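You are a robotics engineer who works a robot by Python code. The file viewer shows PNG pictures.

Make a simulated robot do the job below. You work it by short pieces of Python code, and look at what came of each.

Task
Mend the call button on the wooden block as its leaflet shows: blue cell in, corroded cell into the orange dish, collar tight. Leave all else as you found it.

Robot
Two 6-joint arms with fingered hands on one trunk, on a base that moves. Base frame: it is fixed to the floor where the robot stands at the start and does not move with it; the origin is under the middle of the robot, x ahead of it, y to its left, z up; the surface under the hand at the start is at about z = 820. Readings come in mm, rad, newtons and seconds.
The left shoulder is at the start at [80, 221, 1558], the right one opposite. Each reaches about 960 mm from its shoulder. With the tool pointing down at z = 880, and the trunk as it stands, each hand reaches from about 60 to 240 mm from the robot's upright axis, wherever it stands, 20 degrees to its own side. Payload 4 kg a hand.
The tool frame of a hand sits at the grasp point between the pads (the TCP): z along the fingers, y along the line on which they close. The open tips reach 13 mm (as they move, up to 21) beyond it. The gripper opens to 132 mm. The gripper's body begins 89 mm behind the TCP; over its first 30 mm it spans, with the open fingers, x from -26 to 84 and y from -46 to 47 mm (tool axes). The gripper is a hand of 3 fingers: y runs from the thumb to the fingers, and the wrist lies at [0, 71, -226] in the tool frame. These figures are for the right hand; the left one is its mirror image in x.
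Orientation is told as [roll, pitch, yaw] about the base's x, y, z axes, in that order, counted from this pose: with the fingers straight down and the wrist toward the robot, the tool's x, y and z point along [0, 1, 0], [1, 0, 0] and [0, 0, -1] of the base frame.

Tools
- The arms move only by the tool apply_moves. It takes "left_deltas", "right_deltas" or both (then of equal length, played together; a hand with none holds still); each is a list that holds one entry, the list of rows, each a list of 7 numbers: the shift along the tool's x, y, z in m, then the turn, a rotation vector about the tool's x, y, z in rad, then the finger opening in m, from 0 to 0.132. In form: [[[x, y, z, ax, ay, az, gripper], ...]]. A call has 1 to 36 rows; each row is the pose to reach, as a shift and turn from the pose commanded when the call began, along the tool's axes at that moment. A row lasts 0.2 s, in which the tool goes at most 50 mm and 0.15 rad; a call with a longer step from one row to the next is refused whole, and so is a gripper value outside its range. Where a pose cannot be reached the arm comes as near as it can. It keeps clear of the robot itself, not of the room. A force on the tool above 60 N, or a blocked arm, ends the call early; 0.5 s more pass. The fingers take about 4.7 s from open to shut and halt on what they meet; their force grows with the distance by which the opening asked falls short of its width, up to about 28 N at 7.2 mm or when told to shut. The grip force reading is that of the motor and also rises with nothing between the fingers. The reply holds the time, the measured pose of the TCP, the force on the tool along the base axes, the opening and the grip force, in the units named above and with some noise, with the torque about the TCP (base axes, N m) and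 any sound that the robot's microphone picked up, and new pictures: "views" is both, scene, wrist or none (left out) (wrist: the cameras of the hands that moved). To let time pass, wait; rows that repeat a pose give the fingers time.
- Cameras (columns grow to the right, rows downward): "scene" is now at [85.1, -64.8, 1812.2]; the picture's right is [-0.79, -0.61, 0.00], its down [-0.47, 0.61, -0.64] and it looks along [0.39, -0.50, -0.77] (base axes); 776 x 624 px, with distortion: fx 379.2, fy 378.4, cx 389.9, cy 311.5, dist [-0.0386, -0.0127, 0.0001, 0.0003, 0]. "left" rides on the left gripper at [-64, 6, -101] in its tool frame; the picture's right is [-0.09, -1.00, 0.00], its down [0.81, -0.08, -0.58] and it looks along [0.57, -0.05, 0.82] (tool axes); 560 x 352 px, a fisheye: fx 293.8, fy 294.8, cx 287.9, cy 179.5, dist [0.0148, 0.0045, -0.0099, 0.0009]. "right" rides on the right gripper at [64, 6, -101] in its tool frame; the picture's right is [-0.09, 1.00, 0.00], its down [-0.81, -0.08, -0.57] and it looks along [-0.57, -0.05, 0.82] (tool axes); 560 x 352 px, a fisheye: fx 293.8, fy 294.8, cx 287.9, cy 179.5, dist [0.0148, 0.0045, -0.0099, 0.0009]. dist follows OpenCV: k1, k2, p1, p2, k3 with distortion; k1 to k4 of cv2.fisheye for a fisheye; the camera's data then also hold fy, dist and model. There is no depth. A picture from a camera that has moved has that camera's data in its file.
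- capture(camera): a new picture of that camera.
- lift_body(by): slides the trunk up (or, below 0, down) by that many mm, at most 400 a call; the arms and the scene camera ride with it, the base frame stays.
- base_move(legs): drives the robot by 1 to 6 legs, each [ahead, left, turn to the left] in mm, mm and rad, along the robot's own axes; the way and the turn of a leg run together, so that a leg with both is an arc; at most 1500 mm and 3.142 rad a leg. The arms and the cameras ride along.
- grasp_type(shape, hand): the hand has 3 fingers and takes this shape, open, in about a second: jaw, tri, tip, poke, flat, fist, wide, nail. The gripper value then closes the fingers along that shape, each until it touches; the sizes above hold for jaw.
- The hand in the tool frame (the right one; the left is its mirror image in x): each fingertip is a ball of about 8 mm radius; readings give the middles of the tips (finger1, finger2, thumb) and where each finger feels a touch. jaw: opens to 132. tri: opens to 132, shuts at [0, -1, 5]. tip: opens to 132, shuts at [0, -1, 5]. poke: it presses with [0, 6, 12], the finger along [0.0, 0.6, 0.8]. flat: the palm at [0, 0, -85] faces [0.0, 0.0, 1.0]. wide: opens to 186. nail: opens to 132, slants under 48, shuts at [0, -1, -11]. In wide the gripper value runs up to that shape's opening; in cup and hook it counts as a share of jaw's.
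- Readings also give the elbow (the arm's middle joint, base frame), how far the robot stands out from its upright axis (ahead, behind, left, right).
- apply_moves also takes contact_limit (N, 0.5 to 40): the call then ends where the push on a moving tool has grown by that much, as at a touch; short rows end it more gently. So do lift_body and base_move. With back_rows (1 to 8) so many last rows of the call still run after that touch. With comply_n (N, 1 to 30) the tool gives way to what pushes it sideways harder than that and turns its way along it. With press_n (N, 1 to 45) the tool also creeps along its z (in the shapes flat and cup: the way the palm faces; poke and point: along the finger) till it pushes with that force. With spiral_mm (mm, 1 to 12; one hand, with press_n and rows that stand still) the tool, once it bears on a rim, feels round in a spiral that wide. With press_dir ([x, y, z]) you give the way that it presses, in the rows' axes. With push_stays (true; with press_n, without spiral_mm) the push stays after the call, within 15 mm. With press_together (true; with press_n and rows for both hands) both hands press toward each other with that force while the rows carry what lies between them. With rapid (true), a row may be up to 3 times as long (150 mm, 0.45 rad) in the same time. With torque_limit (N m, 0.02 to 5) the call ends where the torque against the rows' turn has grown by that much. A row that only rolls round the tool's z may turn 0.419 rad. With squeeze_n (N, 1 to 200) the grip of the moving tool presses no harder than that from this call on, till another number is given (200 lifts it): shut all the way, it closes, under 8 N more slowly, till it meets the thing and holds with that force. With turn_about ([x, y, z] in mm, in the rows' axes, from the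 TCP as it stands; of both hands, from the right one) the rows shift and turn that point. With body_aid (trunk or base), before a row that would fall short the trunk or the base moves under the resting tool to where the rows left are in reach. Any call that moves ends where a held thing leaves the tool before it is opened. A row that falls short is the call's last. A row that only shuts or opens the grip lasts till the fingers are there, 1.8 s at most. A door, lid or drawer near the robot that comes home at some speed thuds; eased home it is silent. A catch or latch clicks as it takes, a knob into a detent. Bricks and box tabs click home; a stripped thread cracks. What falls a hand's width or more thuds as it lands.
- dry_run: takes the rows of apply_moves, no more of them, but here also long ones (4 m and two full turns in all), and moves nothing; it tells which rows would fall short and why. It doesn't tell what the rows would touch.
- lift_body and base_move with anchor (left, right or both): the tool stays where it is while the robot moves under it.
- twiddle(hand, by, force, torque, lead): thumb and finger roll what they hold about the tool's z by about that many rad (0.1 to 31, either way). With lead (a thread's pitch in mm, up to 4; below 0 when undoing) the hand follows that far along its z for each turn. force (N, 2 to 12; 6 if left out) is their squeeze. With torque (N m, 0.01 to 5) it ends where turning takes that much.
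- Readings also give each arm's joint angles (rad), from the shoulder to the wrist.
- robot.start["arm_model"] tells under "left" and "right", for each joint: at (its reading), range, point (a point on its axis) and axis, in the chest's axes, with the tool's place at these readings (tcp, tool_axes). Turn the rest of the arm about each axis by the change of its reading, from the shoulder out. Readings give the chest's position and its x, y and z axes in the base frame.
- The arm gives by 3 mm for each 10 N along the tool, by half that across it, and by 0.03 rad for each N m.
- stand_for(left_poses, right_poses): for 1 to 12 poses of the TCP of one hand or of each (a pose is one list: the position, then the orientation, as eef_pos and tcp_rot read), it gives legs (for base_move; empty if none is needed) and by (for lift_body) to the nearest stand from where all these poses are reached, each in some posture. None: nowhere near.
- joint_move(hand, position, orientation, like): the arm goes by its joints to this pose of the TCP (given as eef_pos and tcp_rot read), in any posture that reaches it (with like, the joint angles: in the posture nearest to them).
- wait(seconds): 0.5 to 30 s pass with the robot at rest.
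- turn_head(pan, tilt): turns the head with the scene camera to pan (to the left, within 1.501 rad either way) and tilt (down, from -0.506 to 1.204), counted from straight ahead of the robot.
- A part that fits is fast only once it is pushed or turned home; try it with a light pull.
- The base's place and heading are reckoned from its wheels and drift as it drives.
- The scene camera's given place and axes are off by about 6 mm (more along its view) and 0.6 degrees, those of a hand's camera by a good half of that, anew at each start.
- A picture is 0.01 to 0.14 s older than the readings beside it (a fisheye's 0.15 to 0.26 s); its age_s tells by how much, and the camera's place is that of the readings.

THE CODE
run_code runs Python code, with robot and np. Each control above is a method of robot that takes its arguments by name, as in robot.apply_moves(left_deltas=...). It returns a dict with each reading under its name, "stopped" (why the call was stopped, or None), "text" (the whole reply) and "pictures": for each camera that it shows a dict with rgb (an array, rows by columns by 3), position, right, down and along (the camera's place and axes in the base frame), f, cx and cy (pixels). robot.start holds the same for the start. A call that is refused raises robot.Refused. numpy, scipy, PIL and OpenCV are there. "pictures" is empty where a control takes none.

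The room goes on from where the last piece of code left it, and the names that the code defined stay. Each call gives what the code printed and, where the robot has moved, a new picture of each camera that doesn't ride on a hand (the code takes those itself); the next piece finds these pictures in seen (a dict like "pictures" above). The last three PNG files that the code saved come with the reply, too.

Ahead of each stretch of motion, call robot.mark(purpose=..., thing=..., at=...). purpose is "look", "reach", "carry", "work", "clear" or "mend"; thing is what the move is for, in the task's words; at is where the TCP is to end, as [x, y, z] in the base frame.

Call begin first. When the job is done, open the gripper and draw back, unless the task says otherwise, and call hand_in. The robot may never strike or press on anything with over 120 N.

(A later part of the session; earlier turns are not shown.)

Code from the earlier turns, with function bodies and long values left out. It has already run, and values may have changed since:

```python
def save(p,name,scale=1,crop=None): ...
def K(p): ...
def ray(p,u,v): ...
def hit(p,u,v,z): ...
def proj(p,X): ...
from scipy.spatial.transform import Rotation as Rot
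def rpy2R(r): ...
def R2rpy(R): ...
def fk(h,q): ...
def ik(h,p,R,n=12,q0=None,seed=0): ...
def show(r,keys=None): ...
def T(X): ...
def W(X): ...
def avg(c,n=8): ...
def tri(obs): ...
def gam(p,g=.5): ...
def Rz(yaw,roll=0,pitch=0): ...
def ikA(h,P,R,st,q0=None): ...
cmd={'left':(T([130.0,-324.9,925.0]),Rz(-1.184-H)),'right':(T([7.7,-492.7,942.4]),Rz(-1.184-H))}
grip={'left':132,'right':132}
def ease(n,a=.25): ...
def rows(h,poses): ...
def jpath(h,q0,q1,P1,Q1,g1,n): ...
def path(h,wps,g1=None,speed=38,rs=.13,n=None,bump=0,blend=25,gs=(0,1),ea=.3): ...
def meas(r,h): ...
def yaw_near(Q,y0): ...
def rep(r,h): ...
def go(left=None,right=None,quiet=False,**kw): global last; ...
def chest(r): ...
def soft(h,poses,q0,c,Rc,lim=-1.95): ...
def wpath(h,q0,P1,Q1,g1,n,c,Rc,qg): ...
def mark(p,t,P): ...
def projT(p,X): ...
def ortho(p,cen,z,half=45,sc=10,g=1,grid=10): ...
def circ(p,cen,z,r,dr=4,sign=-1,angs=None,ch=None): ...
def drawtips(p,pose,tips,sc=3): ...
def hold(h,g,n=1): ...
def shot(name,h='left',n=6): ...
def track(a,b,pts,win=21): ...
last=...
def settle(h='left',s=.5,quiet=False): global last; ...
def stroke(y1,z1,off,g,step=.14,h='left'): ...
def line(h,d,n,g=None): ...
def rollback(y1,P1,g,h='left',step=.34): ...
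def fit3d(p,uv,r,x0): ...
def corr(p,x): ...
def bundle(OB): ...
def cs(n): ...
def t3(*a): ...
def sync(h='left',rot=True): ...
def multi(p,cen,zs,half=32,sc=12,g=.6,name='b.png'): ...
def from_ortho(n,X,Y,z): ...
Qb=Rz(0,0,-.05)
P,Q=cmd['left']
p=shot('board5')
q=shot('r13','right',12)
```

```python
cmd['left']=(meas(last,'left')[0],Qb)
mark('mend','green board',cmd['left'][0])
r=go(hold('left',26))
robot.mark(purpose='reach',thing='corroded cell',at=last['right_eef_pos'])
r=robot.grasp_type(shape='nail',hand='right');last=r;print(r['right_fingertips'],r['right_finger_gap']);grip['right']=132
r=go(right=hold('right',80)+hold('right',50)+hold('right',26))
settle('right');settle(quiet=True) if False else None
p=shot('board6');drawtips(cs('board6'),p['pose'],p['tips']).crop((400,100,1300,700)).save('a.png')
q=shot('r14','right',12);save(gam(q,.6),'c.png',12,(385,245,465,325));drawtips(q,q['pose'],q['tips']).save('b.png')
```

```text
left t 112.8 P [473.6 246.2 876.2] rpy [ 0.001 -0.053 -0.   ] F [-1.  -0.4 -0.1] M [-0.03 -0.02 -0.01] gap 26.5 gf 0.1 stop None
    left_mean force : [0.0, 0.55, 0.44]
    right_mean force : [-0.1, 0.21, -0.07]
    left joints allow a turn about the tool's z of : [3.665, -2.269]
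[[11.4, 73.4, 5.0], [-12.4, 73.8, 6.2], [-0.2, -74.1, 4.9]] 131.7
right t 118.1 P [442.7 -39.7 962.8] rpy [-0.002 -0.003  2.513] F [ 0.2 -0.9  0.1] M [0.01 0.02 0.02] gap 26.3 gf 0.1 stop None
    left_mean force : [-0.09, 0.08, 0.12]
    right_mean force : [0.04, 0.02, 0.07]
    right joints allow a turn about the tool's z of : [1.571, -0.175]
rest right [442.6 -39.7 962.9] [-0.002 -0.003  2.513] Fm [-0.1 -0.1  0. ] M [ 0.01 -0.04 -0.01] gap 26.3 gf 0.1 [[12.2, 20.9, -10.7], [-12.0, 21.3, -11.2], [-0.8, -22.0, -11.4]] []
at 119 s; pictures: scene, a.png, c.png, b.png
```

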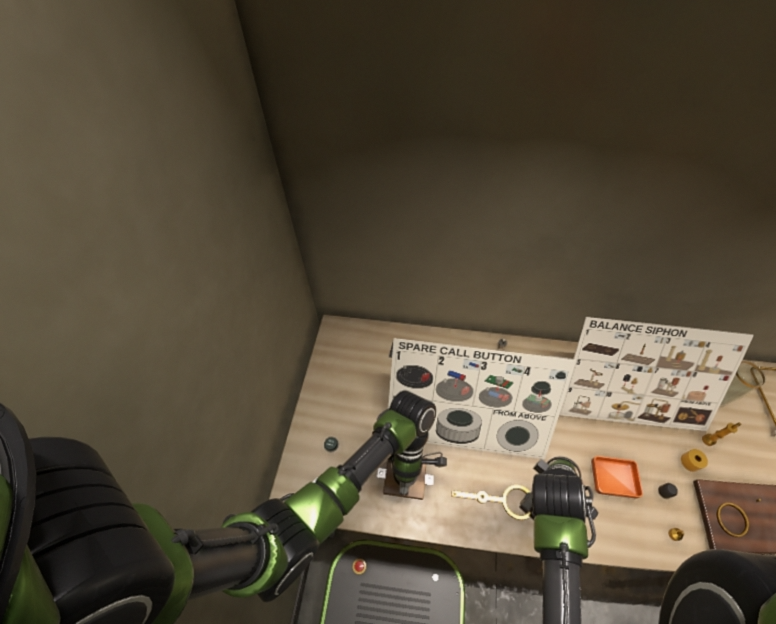

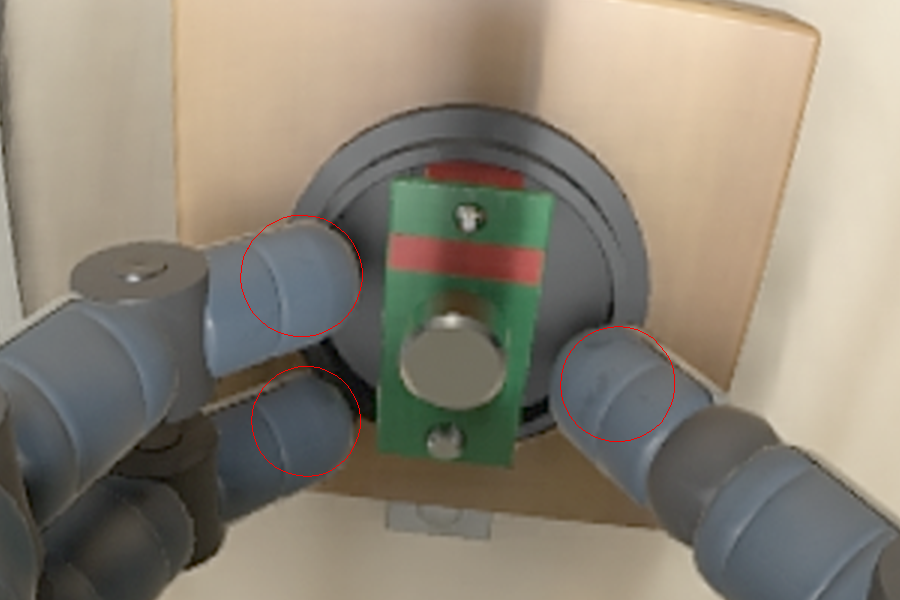

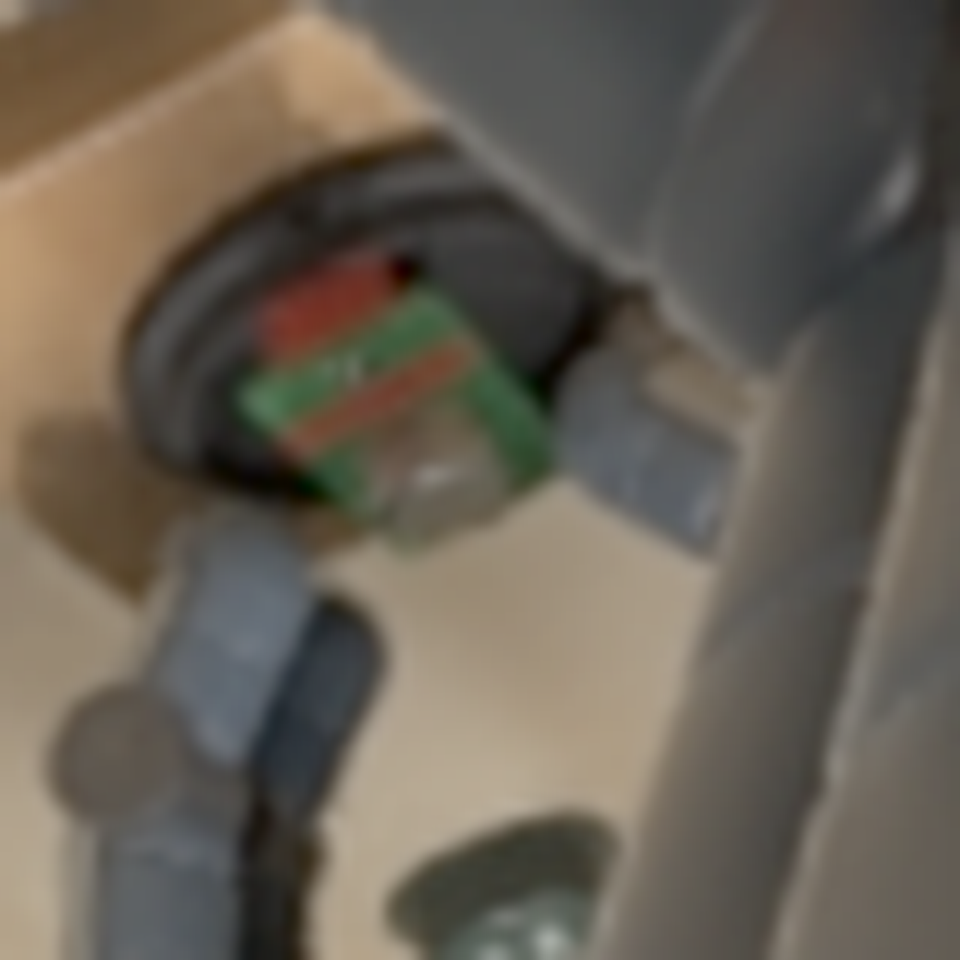

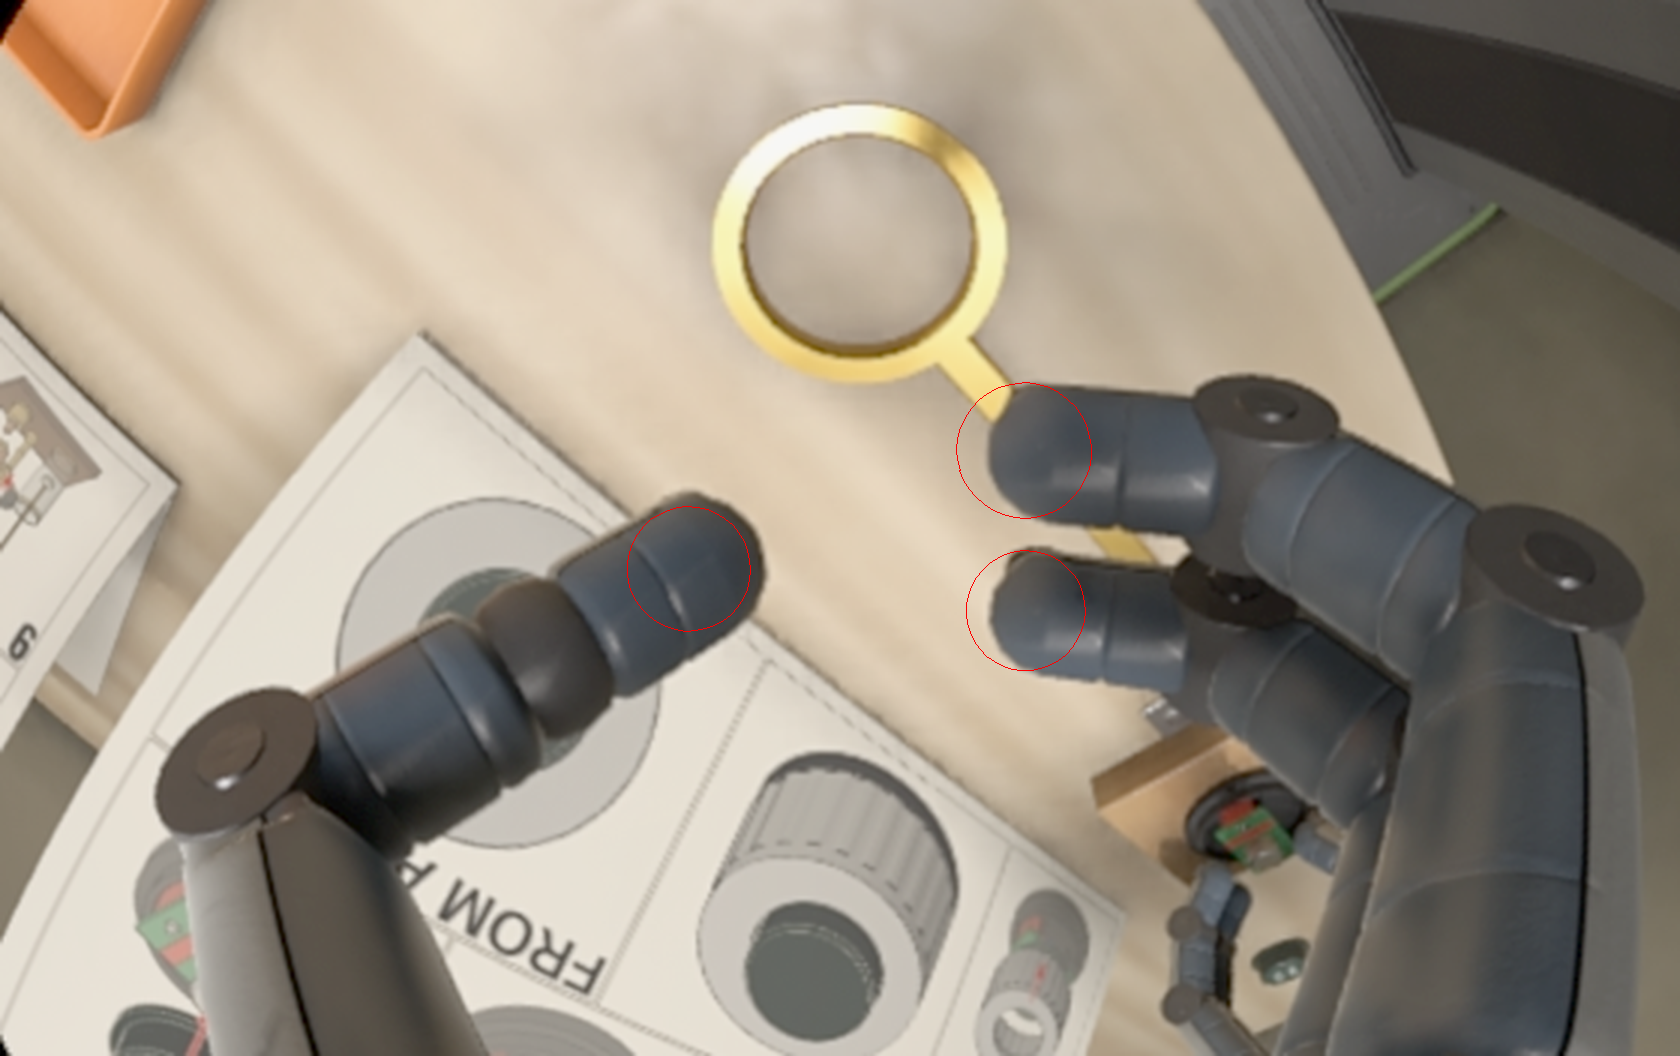

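```python
C=np.array([474.4,247.7])
mark('mend','green board',[*C,847.5])
r=robot.grasp_type(shape='nail',hand='left');last=r;grip['left']=132;rep(r,'left')
P,Q=cmd['left']
pp=[(P+(np.array([*C,868])-P)*s,Rz(0,0,-.05*(1-s)),132-(132-28)*(i+1)/18) for i,s in enumerate(ease(18))]
r=go(pp+[(pp[-1][0],pp[-1][1],27)])
print(r['left_fingertips'])
if r['left_finger_gap']<33:
    r=go([(np.array([*C,z]),Rz(0),27) for z in(863,858,854,851.5,850,849,848,847,846,845)],contact_limit=1.5)
settle();p=shot('board7');drawtips(cs('board7'),p['pose'],p['tips']).crop((300,100,1400,800)).save('a.png')
q=shot('r15','right',12);save(gam(q,.6),'c.png',12,(385,245,465,325))
```

```text
left t 119.5 P [473.5 246.3 876.2] rpy [ 0.001 -0.053 -0.   ] F [-0.5  0.3  0. ] M [0.04 0.02 0.01] gap 132.2 gf 0.1 stop None
left t 124.3 P [474.6 247.4 868.4] rpy [-0.004 -0.001 -0.   ] F [0.  0.3 0. ] M [ 0.   -0.02 -0.02] gap 27.5 gf 0.0 stop None
    left joints allow a turn about the tool's z of : [3.665, -2.269]
[[-12.1, 21.1, -10.7], [11.1, 21.1, -11.4], [0.1, -21.8, -12.8]]
left t 126.8 P [475.3 247.5 849.1] rpy [-0.004 -0.001 -0.   ] F [ 0.3 -0.   0.7] M [-0.01 -0.01 -0.02] gap 27.2 gf 0.0 stop stopped in row 10 (left hand): the force on the tool changed by as much as was asked; the commanded pose now lies on the row's line, as far along as the tool got
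    left joints allow a turn about the tool's z of : [3.665, -2.269]
    stopped in row 10 (left hand) : the force on the tool changed by as much as was asked; the commanded pose now lies on the row's line, as far along as the tool got
rest left [475.2 247.1 849. ] [-0.004 -0.003 -0.   ] Fm [0.2 0.1 1.2] M [ 0.   -0.04  0.  ] gap 27.2 gf 0.0 [[-11.5, 21.8, -10.8], [11.1, 21.1, -11.4], [0.8, -22.7, -11.6]] [('left_touch', [[-14.6, 18.5, -2.5], [15.8, 16.7, -3.4], None])]
at 127 s; pictures: scene, a.png, c.png
```

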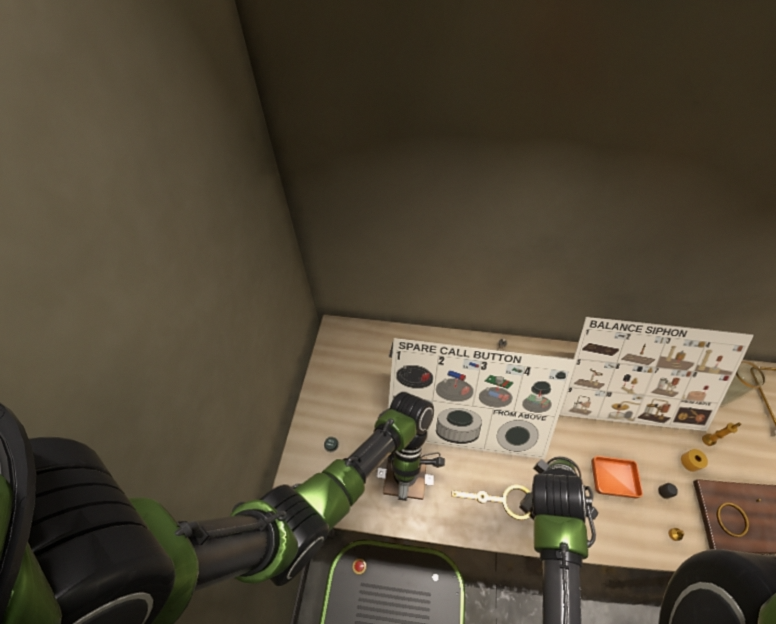

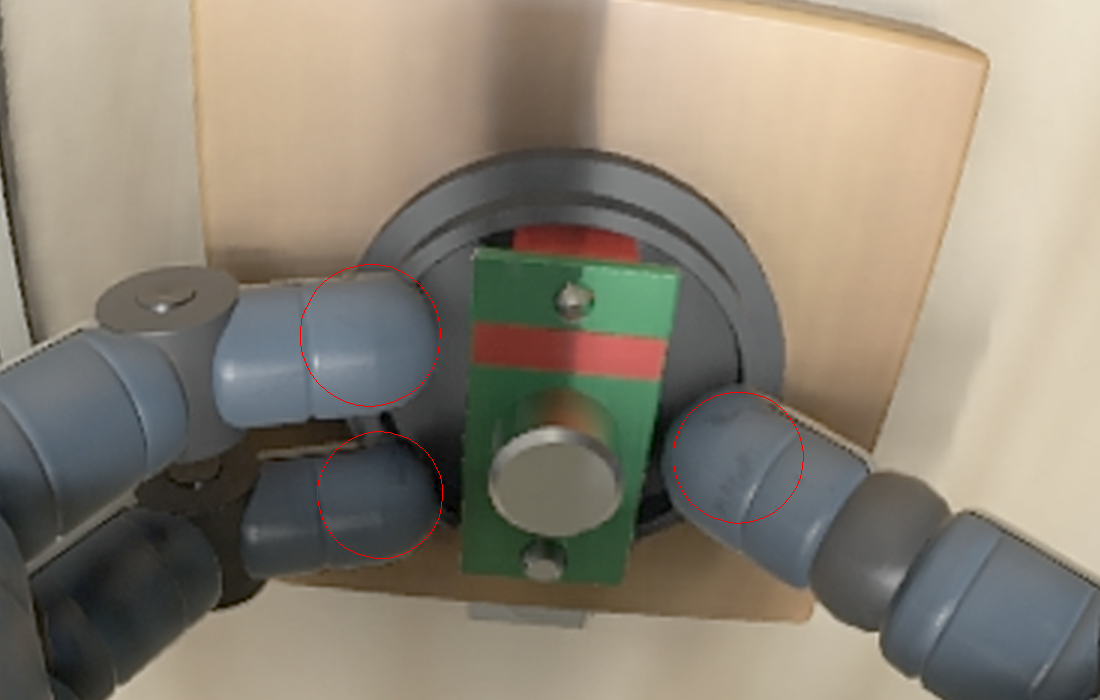

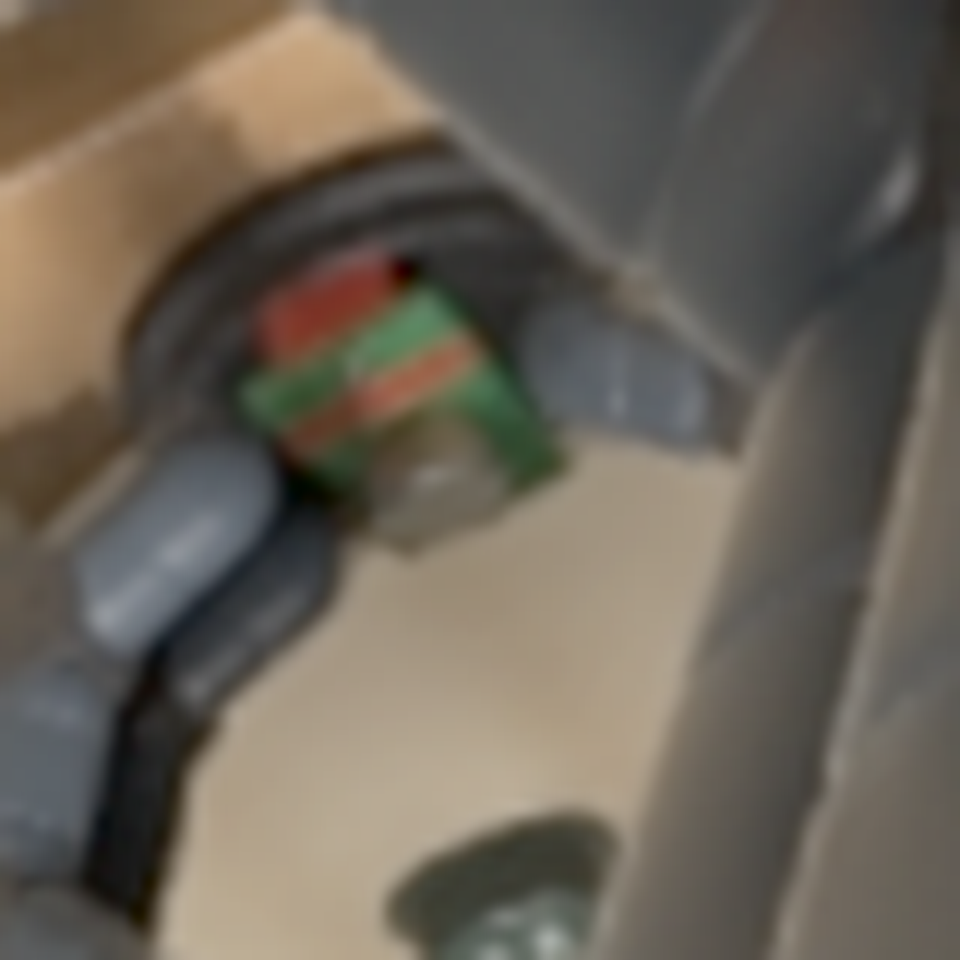

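```python
cmd['left']=(meas(last,'left')[0],Rz(0))
r=go(hold('left',14),squeeze_n=6)
settle();p=shot('board8');drawtips(cs('board8'),p['pose'],p['tips']).crop((300,100,1400,800)).save('a.png')
```

```text
left t 128.4 P [474.2 247.6 848.6] rpy [-0.004 -0.001 -0.   ] F [-0.5  0.2  0.5] M [ 0.01 -0.01 -0.03] gap 20.8 gf 6.5 stop None
    left_mean force : [0.2, 0.28, 0.68]
    left_touch : [[-12.3, 11.0, -12.1], [11.8, 11.1, -11.6], [-0.6, -10.8, -13.2]]
    right_mean force : [0.03, -0.07, 0.2]
    left joints allow a turn about the tool's z of : [3.665, -2.269]
rest left [474.4 247.5 848.7] [-0.004 -0.001 -0.   ] Fm [-0.3  0.5  0.1] M [ 0.01 -0.01  0.  ] gap 20.5 gf 5.9 [[-11.8, 16.3, -11.1], [12.6, 16.6, -11.8], [0.3, -18.3, -13.5]] [('left_touch', [[-12.0, 10.9, -12.3], [11.5, 11.1, -11.9], [-0.7, -10.9, -13.0]])]
at 129 s; pictures: scene, a.png
```

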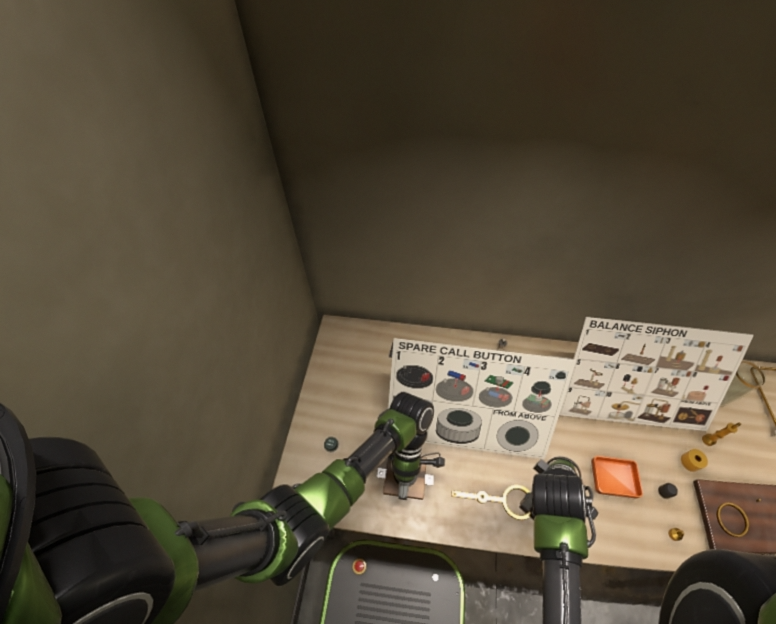

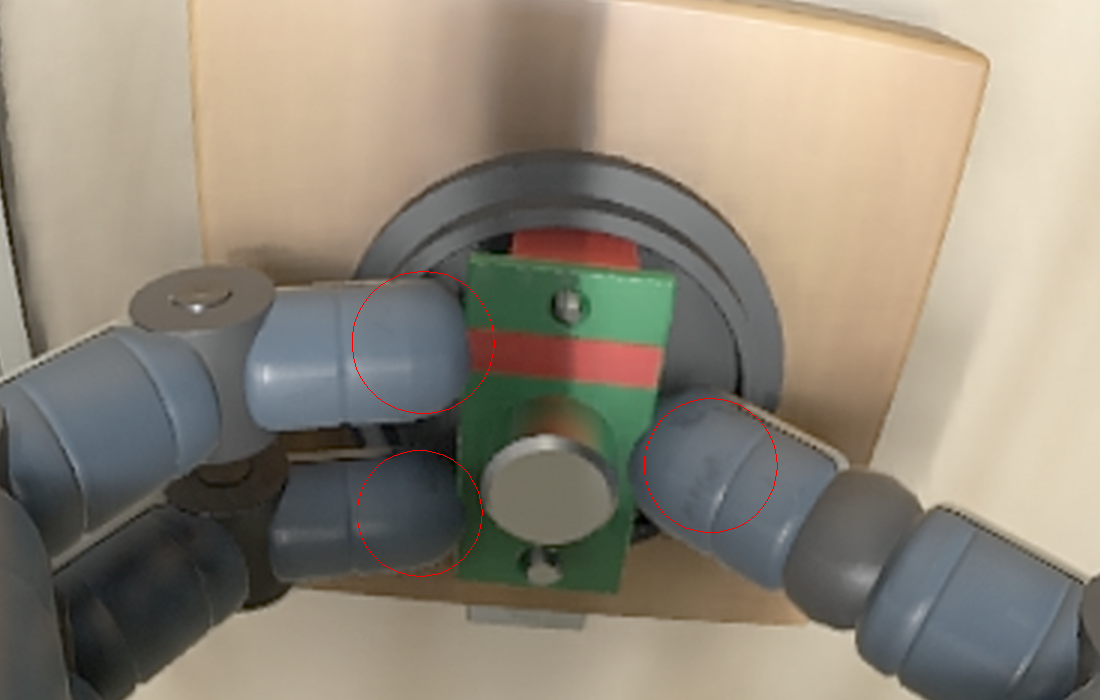

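```python
board_pose=meas(last,'left')
mark('carry','green board',cmd['left'][0]+[0,0,13])
P,Q=cmd['left']
r=go([(P+[0,0,dz],Q,14) for dz in(1,2.5,4.5,7,10,13)],contact_limit=4)
settle();p=shot('board9');drawtips(cs('board9'),p['pose'],p['tips']).crop((300,100,1400,800)).save('a.png')
q=shot('r16','right',12);save(gam(q,.6),'c.png',12,(385,245,465,325))
```

```text
left t 130.6 P [473.5 247.  862. ] rpy [-0.004 -0.001 -0.   ] F [ 0.2 -1.1 -0.6] M [-0.01 -0.01 -0.01] gap 20.5 gf 6.4 stop None
    left_touch : [[-12.6, 11.1, -11.4], [12.3, 11.2, -12.5], [0.2, -11.1, -12.8]]
    left joints allow a turn about the tool's z of : [3.665, -2.269]
rest left [473.3 247.  862. ] [-0.004 -0.001 -0.   ] Fm [ 0.  -0.3  0.3] M [-0.02  0.01 -0.02] gap 20.5 gf 6.3 [[-11.8, 16.3, -11.1], [12.6, 16.6, -11.8], [0.3, -18.3, -13.5]] [('left_touch', [[-12.1, 11.6, -12.1], [11.9, 10.7, -11.6], [-0.4, -11.3, -12.6]])]
at 131 s; pictures: scene, a.png, c.png
```

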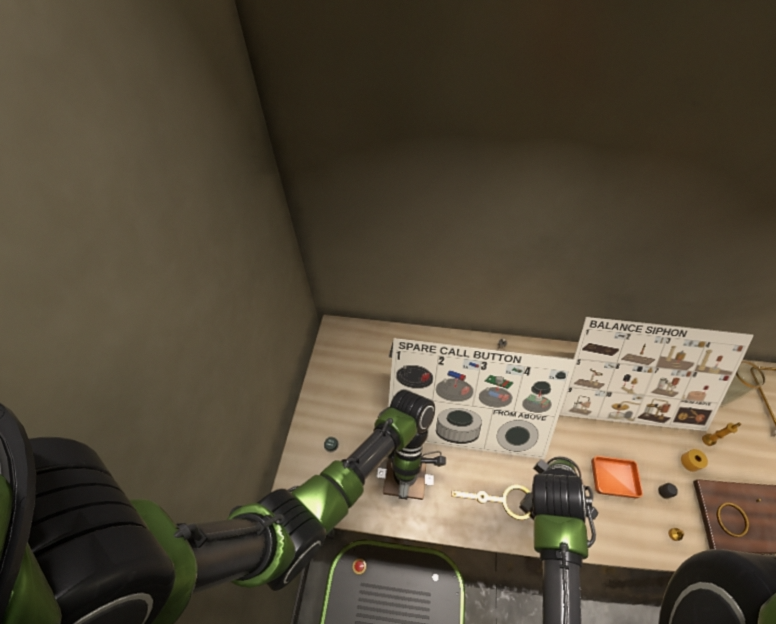

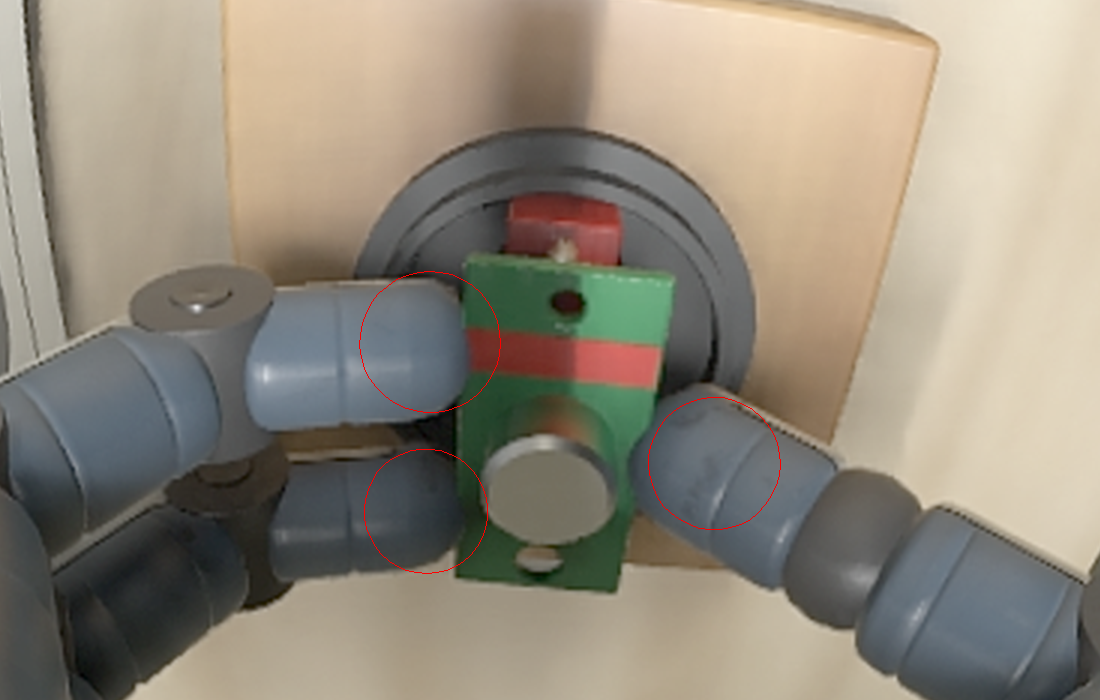

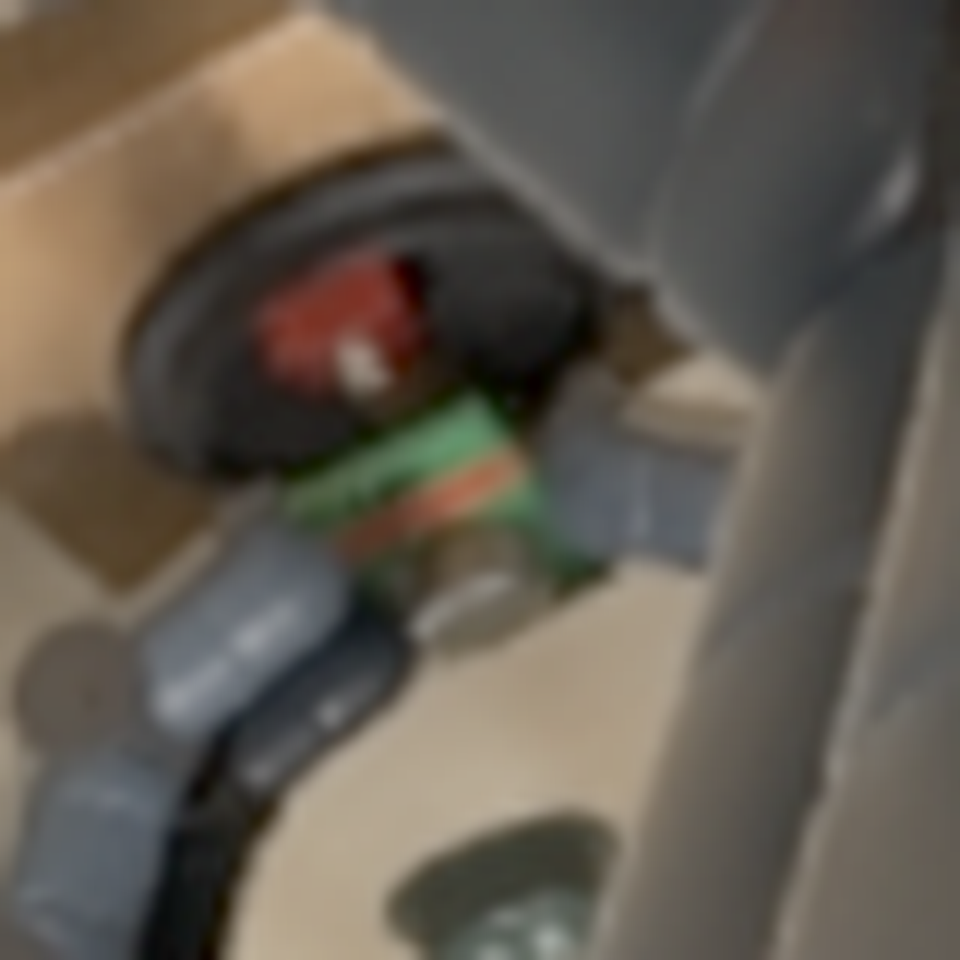

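```python
c,Rc=chest(last);print(c)
def ikc(h,P,Q,q0):
    s=ik(h,Rc.T@(np.array(P)-c),Rc.T@Q,n=1,q0=q0);return s[0].round(2) if s else None
CC=np.array([415.3,444.5])
for y in(-1.4,-1.1,-.8,-.4,0,.4,.8):
    Pt=np.r_[CC+23.5*np.array([np.cos(y),np.sin(y)]),836]
    print(y,Pt.round(),[ikc('left',Pt+[0,0,dz],Rz(y,0,t),[0,0,0,1.3,.5*y,-1.8,.8*y]) for dz,t in((0,.06),(35,0))])
S4=avg('scene')
for u,v in[(264,516),(323,315)]: print(T(hit(S4,u,v,820)))
print(T(hit(S4,291,610,0)),T(hit(S4,310,545,0)))
p=cs('cap3');print([T(hit(p,u/3,v/3,820)) for u,v in[(85,30),(110,445)]])
save(gam(S4),'a.png',4,(230,300,480,624))
```

```text
[ 131.383  236.404 1585.3  ]
-1.4 [419. 421. 836.] [array([-0.49, -0.23,  0.  ,  1.44, -0.58, -1.71, -0.85]), array([-0.45, -0.29,  0.  ,  1.62, -0.56, -1.75, -0.94])]
-1.1 [426. 424. 836.] [array([-0.41, -0.17,  0.  ,  1.39, -0.47, -1.82, -0.67]), array([-0.38, -0.24,  0.  ,  1.58, -0.46, -1.87, -0.74])]
-0.8 [432. 428. 836.] [array([-0.32, -0.13,  0.  ,  1.35, -0.35, -1.9 , -0.49]), array([-0.3 , -0.2 ,  0.  ,  1.54, -0.35, -1.95, -0.54])]
-0.4 [437. 435. 836.] [array([-0.19, -0.09,  0.  ,  1.31, -0.16, -1.97, -0.22]), None]
0 [439. 444. 836.] [array([-0.05, -0.08,  0.  ,  1.3 ,  0.03, -1.98,  0.05]), None]
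0.4 [437. 454. 836.] [array([ 0.08, -0.1 ,  0.  ,  1.32,  0.23, -1.95,  0.32]), array([ 0.07, -0.17,  0.  ,  1.52,  0.23, -2.01,  0.35])]
0.8 [432. 461. 836.] [array([ 0.21, -0.15,  0.  ,  1.37,  0.41, -1.87,  0.57]), array([ 0.18, -0.22,  0.  ,  1.56,  0.4 , -1.92,  0.63])]
[346.687 568.37  820.   ]
[958.844 566.504 820.   ]
[121.625 620.821   0.   ] [353.961 601.059   0.   ]
[array([596.478, 574.98 , 820.   ]), array([521.067, 591.345, 820.   ])]
at 131 s; pictures: a.png
```

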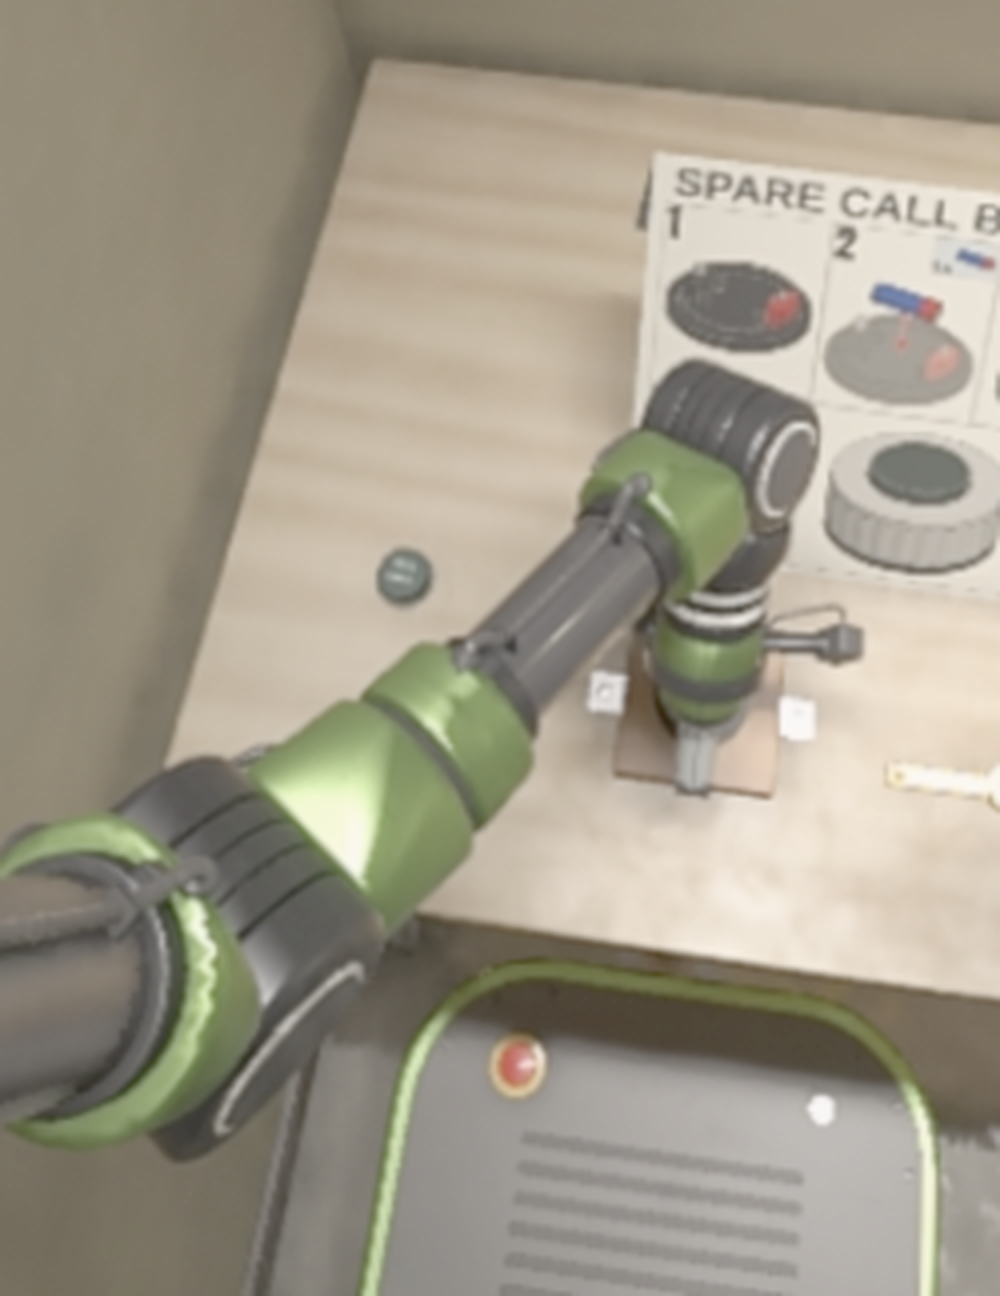

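```python
YB=.55
PB=CC+23.5*np.array([np.cos(YB),np.sin(YB)])
cmd['left']=(np.array([473.8,247.1,862]),Rz(0,-.003))
def tilted(pp,t0,t1):
    return [(P,Q@Rot.from_rotvec([t0+(t1-t0)*(i+1)/len(pp),0,0]).as_matrix(),g) for i,(P,Q,g) in enumerate(pp)]
print(R2rpy(Rz(0)@Rot.from_rotvec([.06,0,0]).as_matrix()))
pp=tilted(path('left',[([472,280,869],.12),([PB[0]+3,PB[1]-15,862],YB),([*PB,848],YB)],speed=30,blend=12),0,.06)
print(robot.dry_run(left_deltas=rows('left',pp))['text'])
mark('carry','green board',[*PB,836])
r=go(pp)
settle();p=shot('board10');drawtips(cs('board10'),p['pose'],p['tips']).save('a.png')
print(circ(cs('board10'),CC,845.7,30,dr=3,sign=0)[:3])
q=shot('r17','right',12);save(gam(q,.5),'c.png',12,(385,245,465,325))
```

```text
[0.   0.06 0.  ]
every row is in reach
left fingertips at the last pose, as now bent (base frame): [[596.0, -251.0, 858.0], [610.0, -232.0, 859.0], [575.0, -221.0, 862.0]]
left t 133.5 P [436.  459.3 846.2] rpy [0.003 0.054 0.555] F [ 0.7 -0.8  0.6] M [ 0.04 -0.04  0.02] gap 20.5 gf 6.3 stop None
    left_touch : [[-11.6, 10.3, -12.1], [12.0, 11.3, -11.8], [-0.2, -10.9, -12.6]]
    left joints allow a turn about the tool's z of : [3.491, -2.443]
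rest left [435.9 459.2 846.3] [0.005 0.055 0.55 ] Fm [-0.2  0.1  0.1] M [-0.04  0.02  0.02] gap 20.5 gf 5.5 [[-11.8, 16.3, -11.1], [12.6, 16.6, -11.8], [0.3, -18.3, -13.5]] [('left_touch', [[-12.0, 11.0, -11.6], [12.8, 11.1, -11.4], [-0.3, -11.0, -12.7]])]
(array([415.83, 442.93]), np.float64(29.54), 0.16)
at 134 s; pictures: scene, a.png, c.png
```

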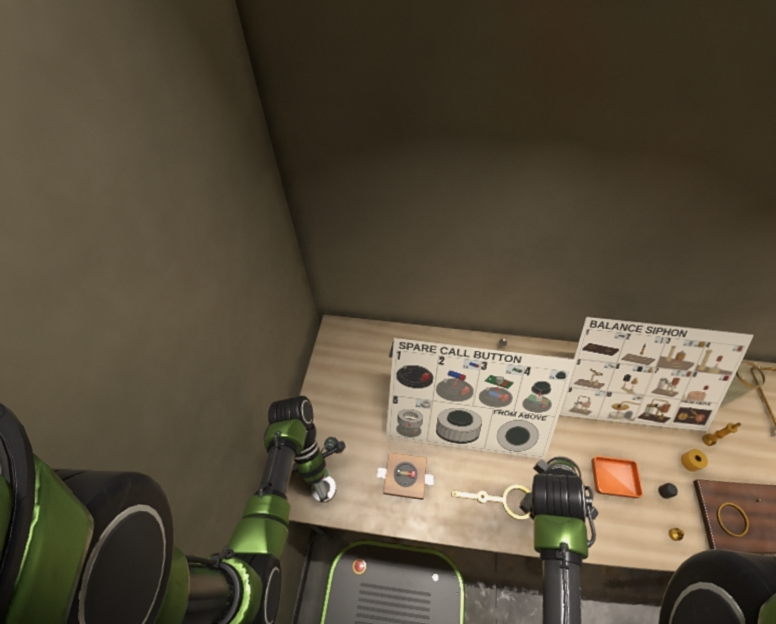

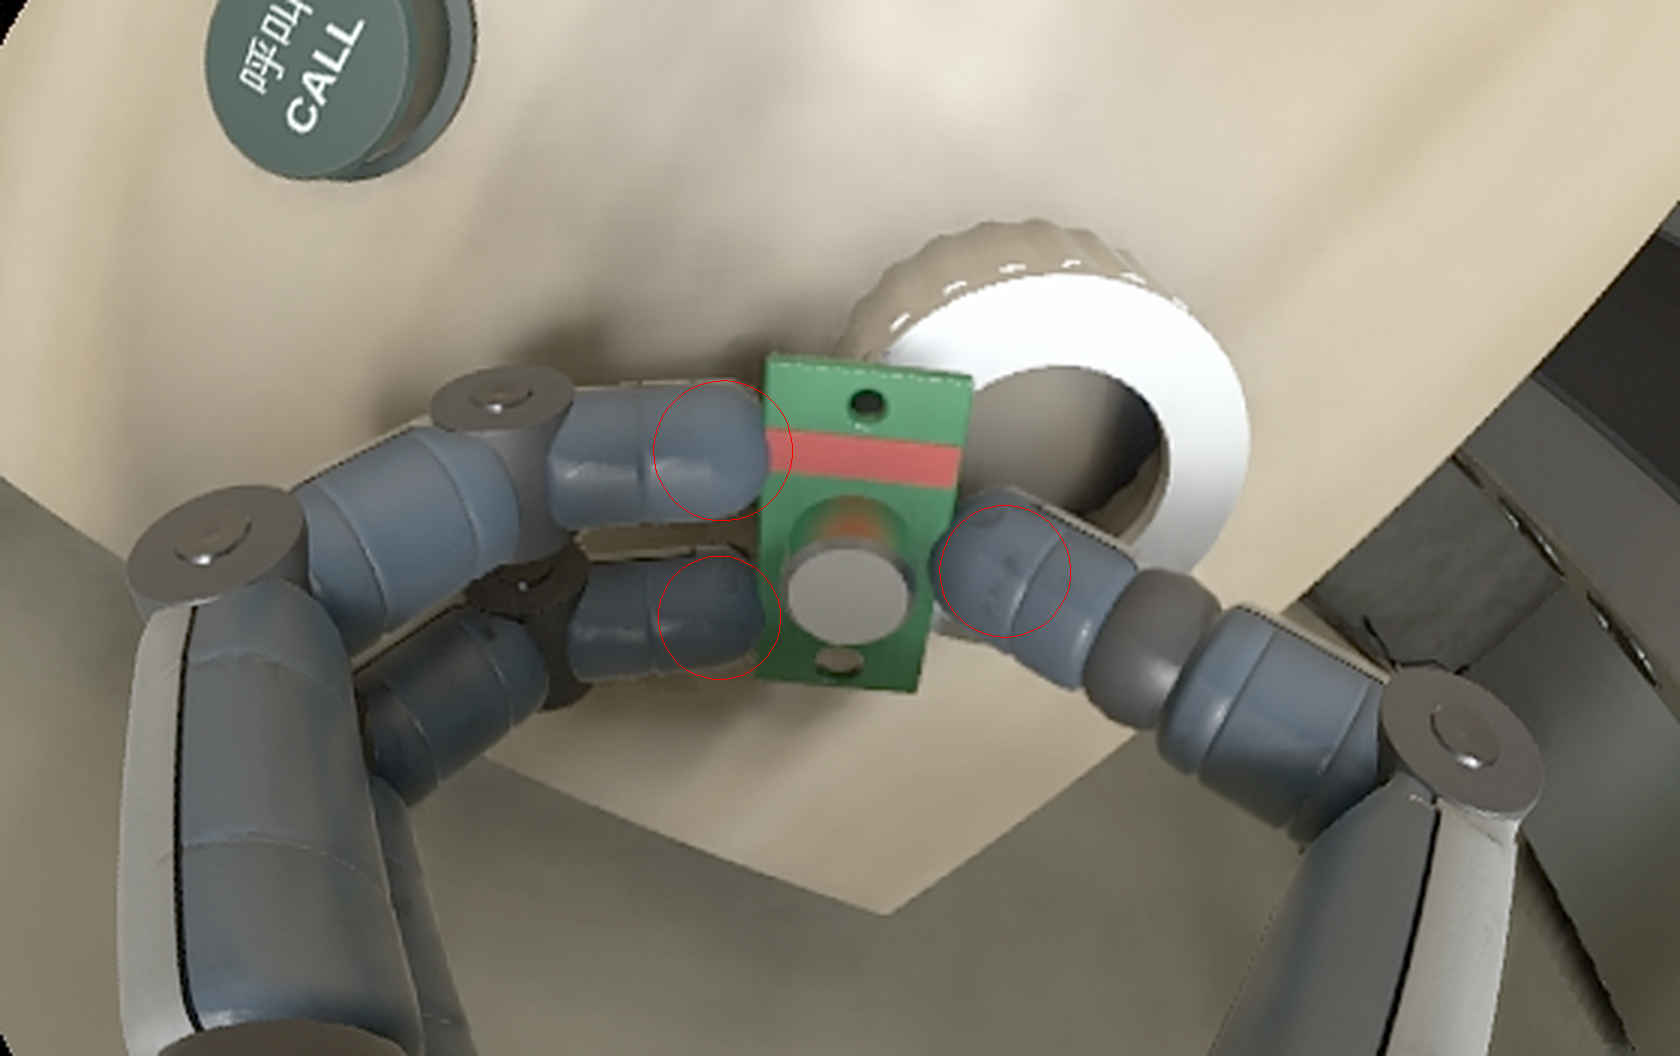

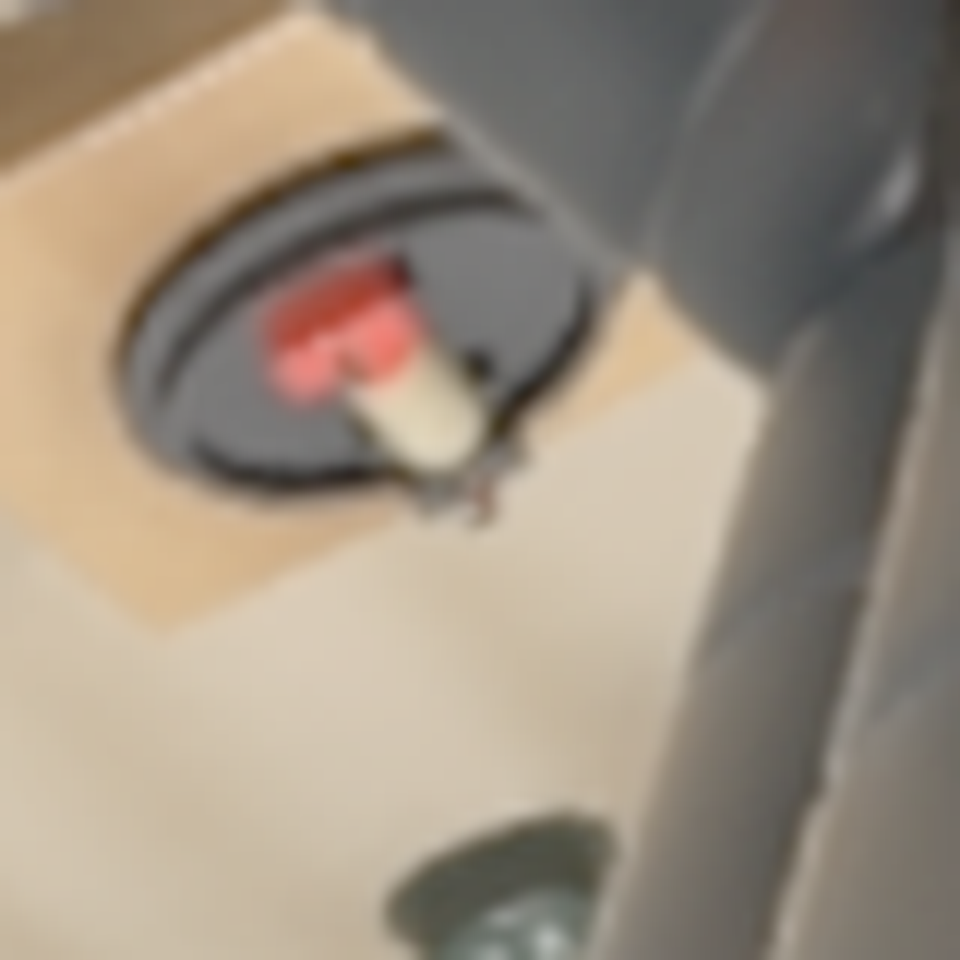

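```python
P,Q=cmd['left'];Pm=meas(last,'left')[0];CC=np.array([415.4,443.8]);PB=CC+23*np.array([np.cos(YB),np.sin(YB)])
d=np.r_[PB-Pm[:2],0]
r=go([(P+d*s+[0,0,-dz],Q,14) for s,dz in[(.6,1),(1,3),(1,6),(1,8.5),(1,10),(1,11),(1,12),(1,13),(1,14)]],contact_limit=1.5)
settle();p=shot('board11');drawtips(cs('board11'),p['pose'],p['tips']).crop((300,100,1400,800)).save('a.png')
```

```text
left t 136.3 P [436.4 455.  834.3] rpy [0.004 0.055 0.55 ] F [ 0.4 -0.2  1.3] M [0.01 0.04 0.  ] gap 20.2 gf 6.0 stop None
    left_touch : [[-12.0, 10.8, -10.2], [12.5, 10.5, -12.2], [0.1, -10.3, -13.0]]
    left joints allow a turn about the tool's z of : [3.491, -2.443]
rest left [436.2 455.  834.4] [0.005 0.055 0.55 ] Fm [0.4 0.5 0.8] M [-0.02 -0.04 -0.01] gap 19.7 gf 5.9 [[-12.4, 17.1, -11.9], [12.6, 16.6, -11.8], [0.4, -19.0, -12.7]] [('left_touch', [[-12.1, 10.3, -10.2], [11.0, 9.7, -11.4], [0.1, -12.0, -12.3]])]
at 137 s; pictures: scene, a.png
```

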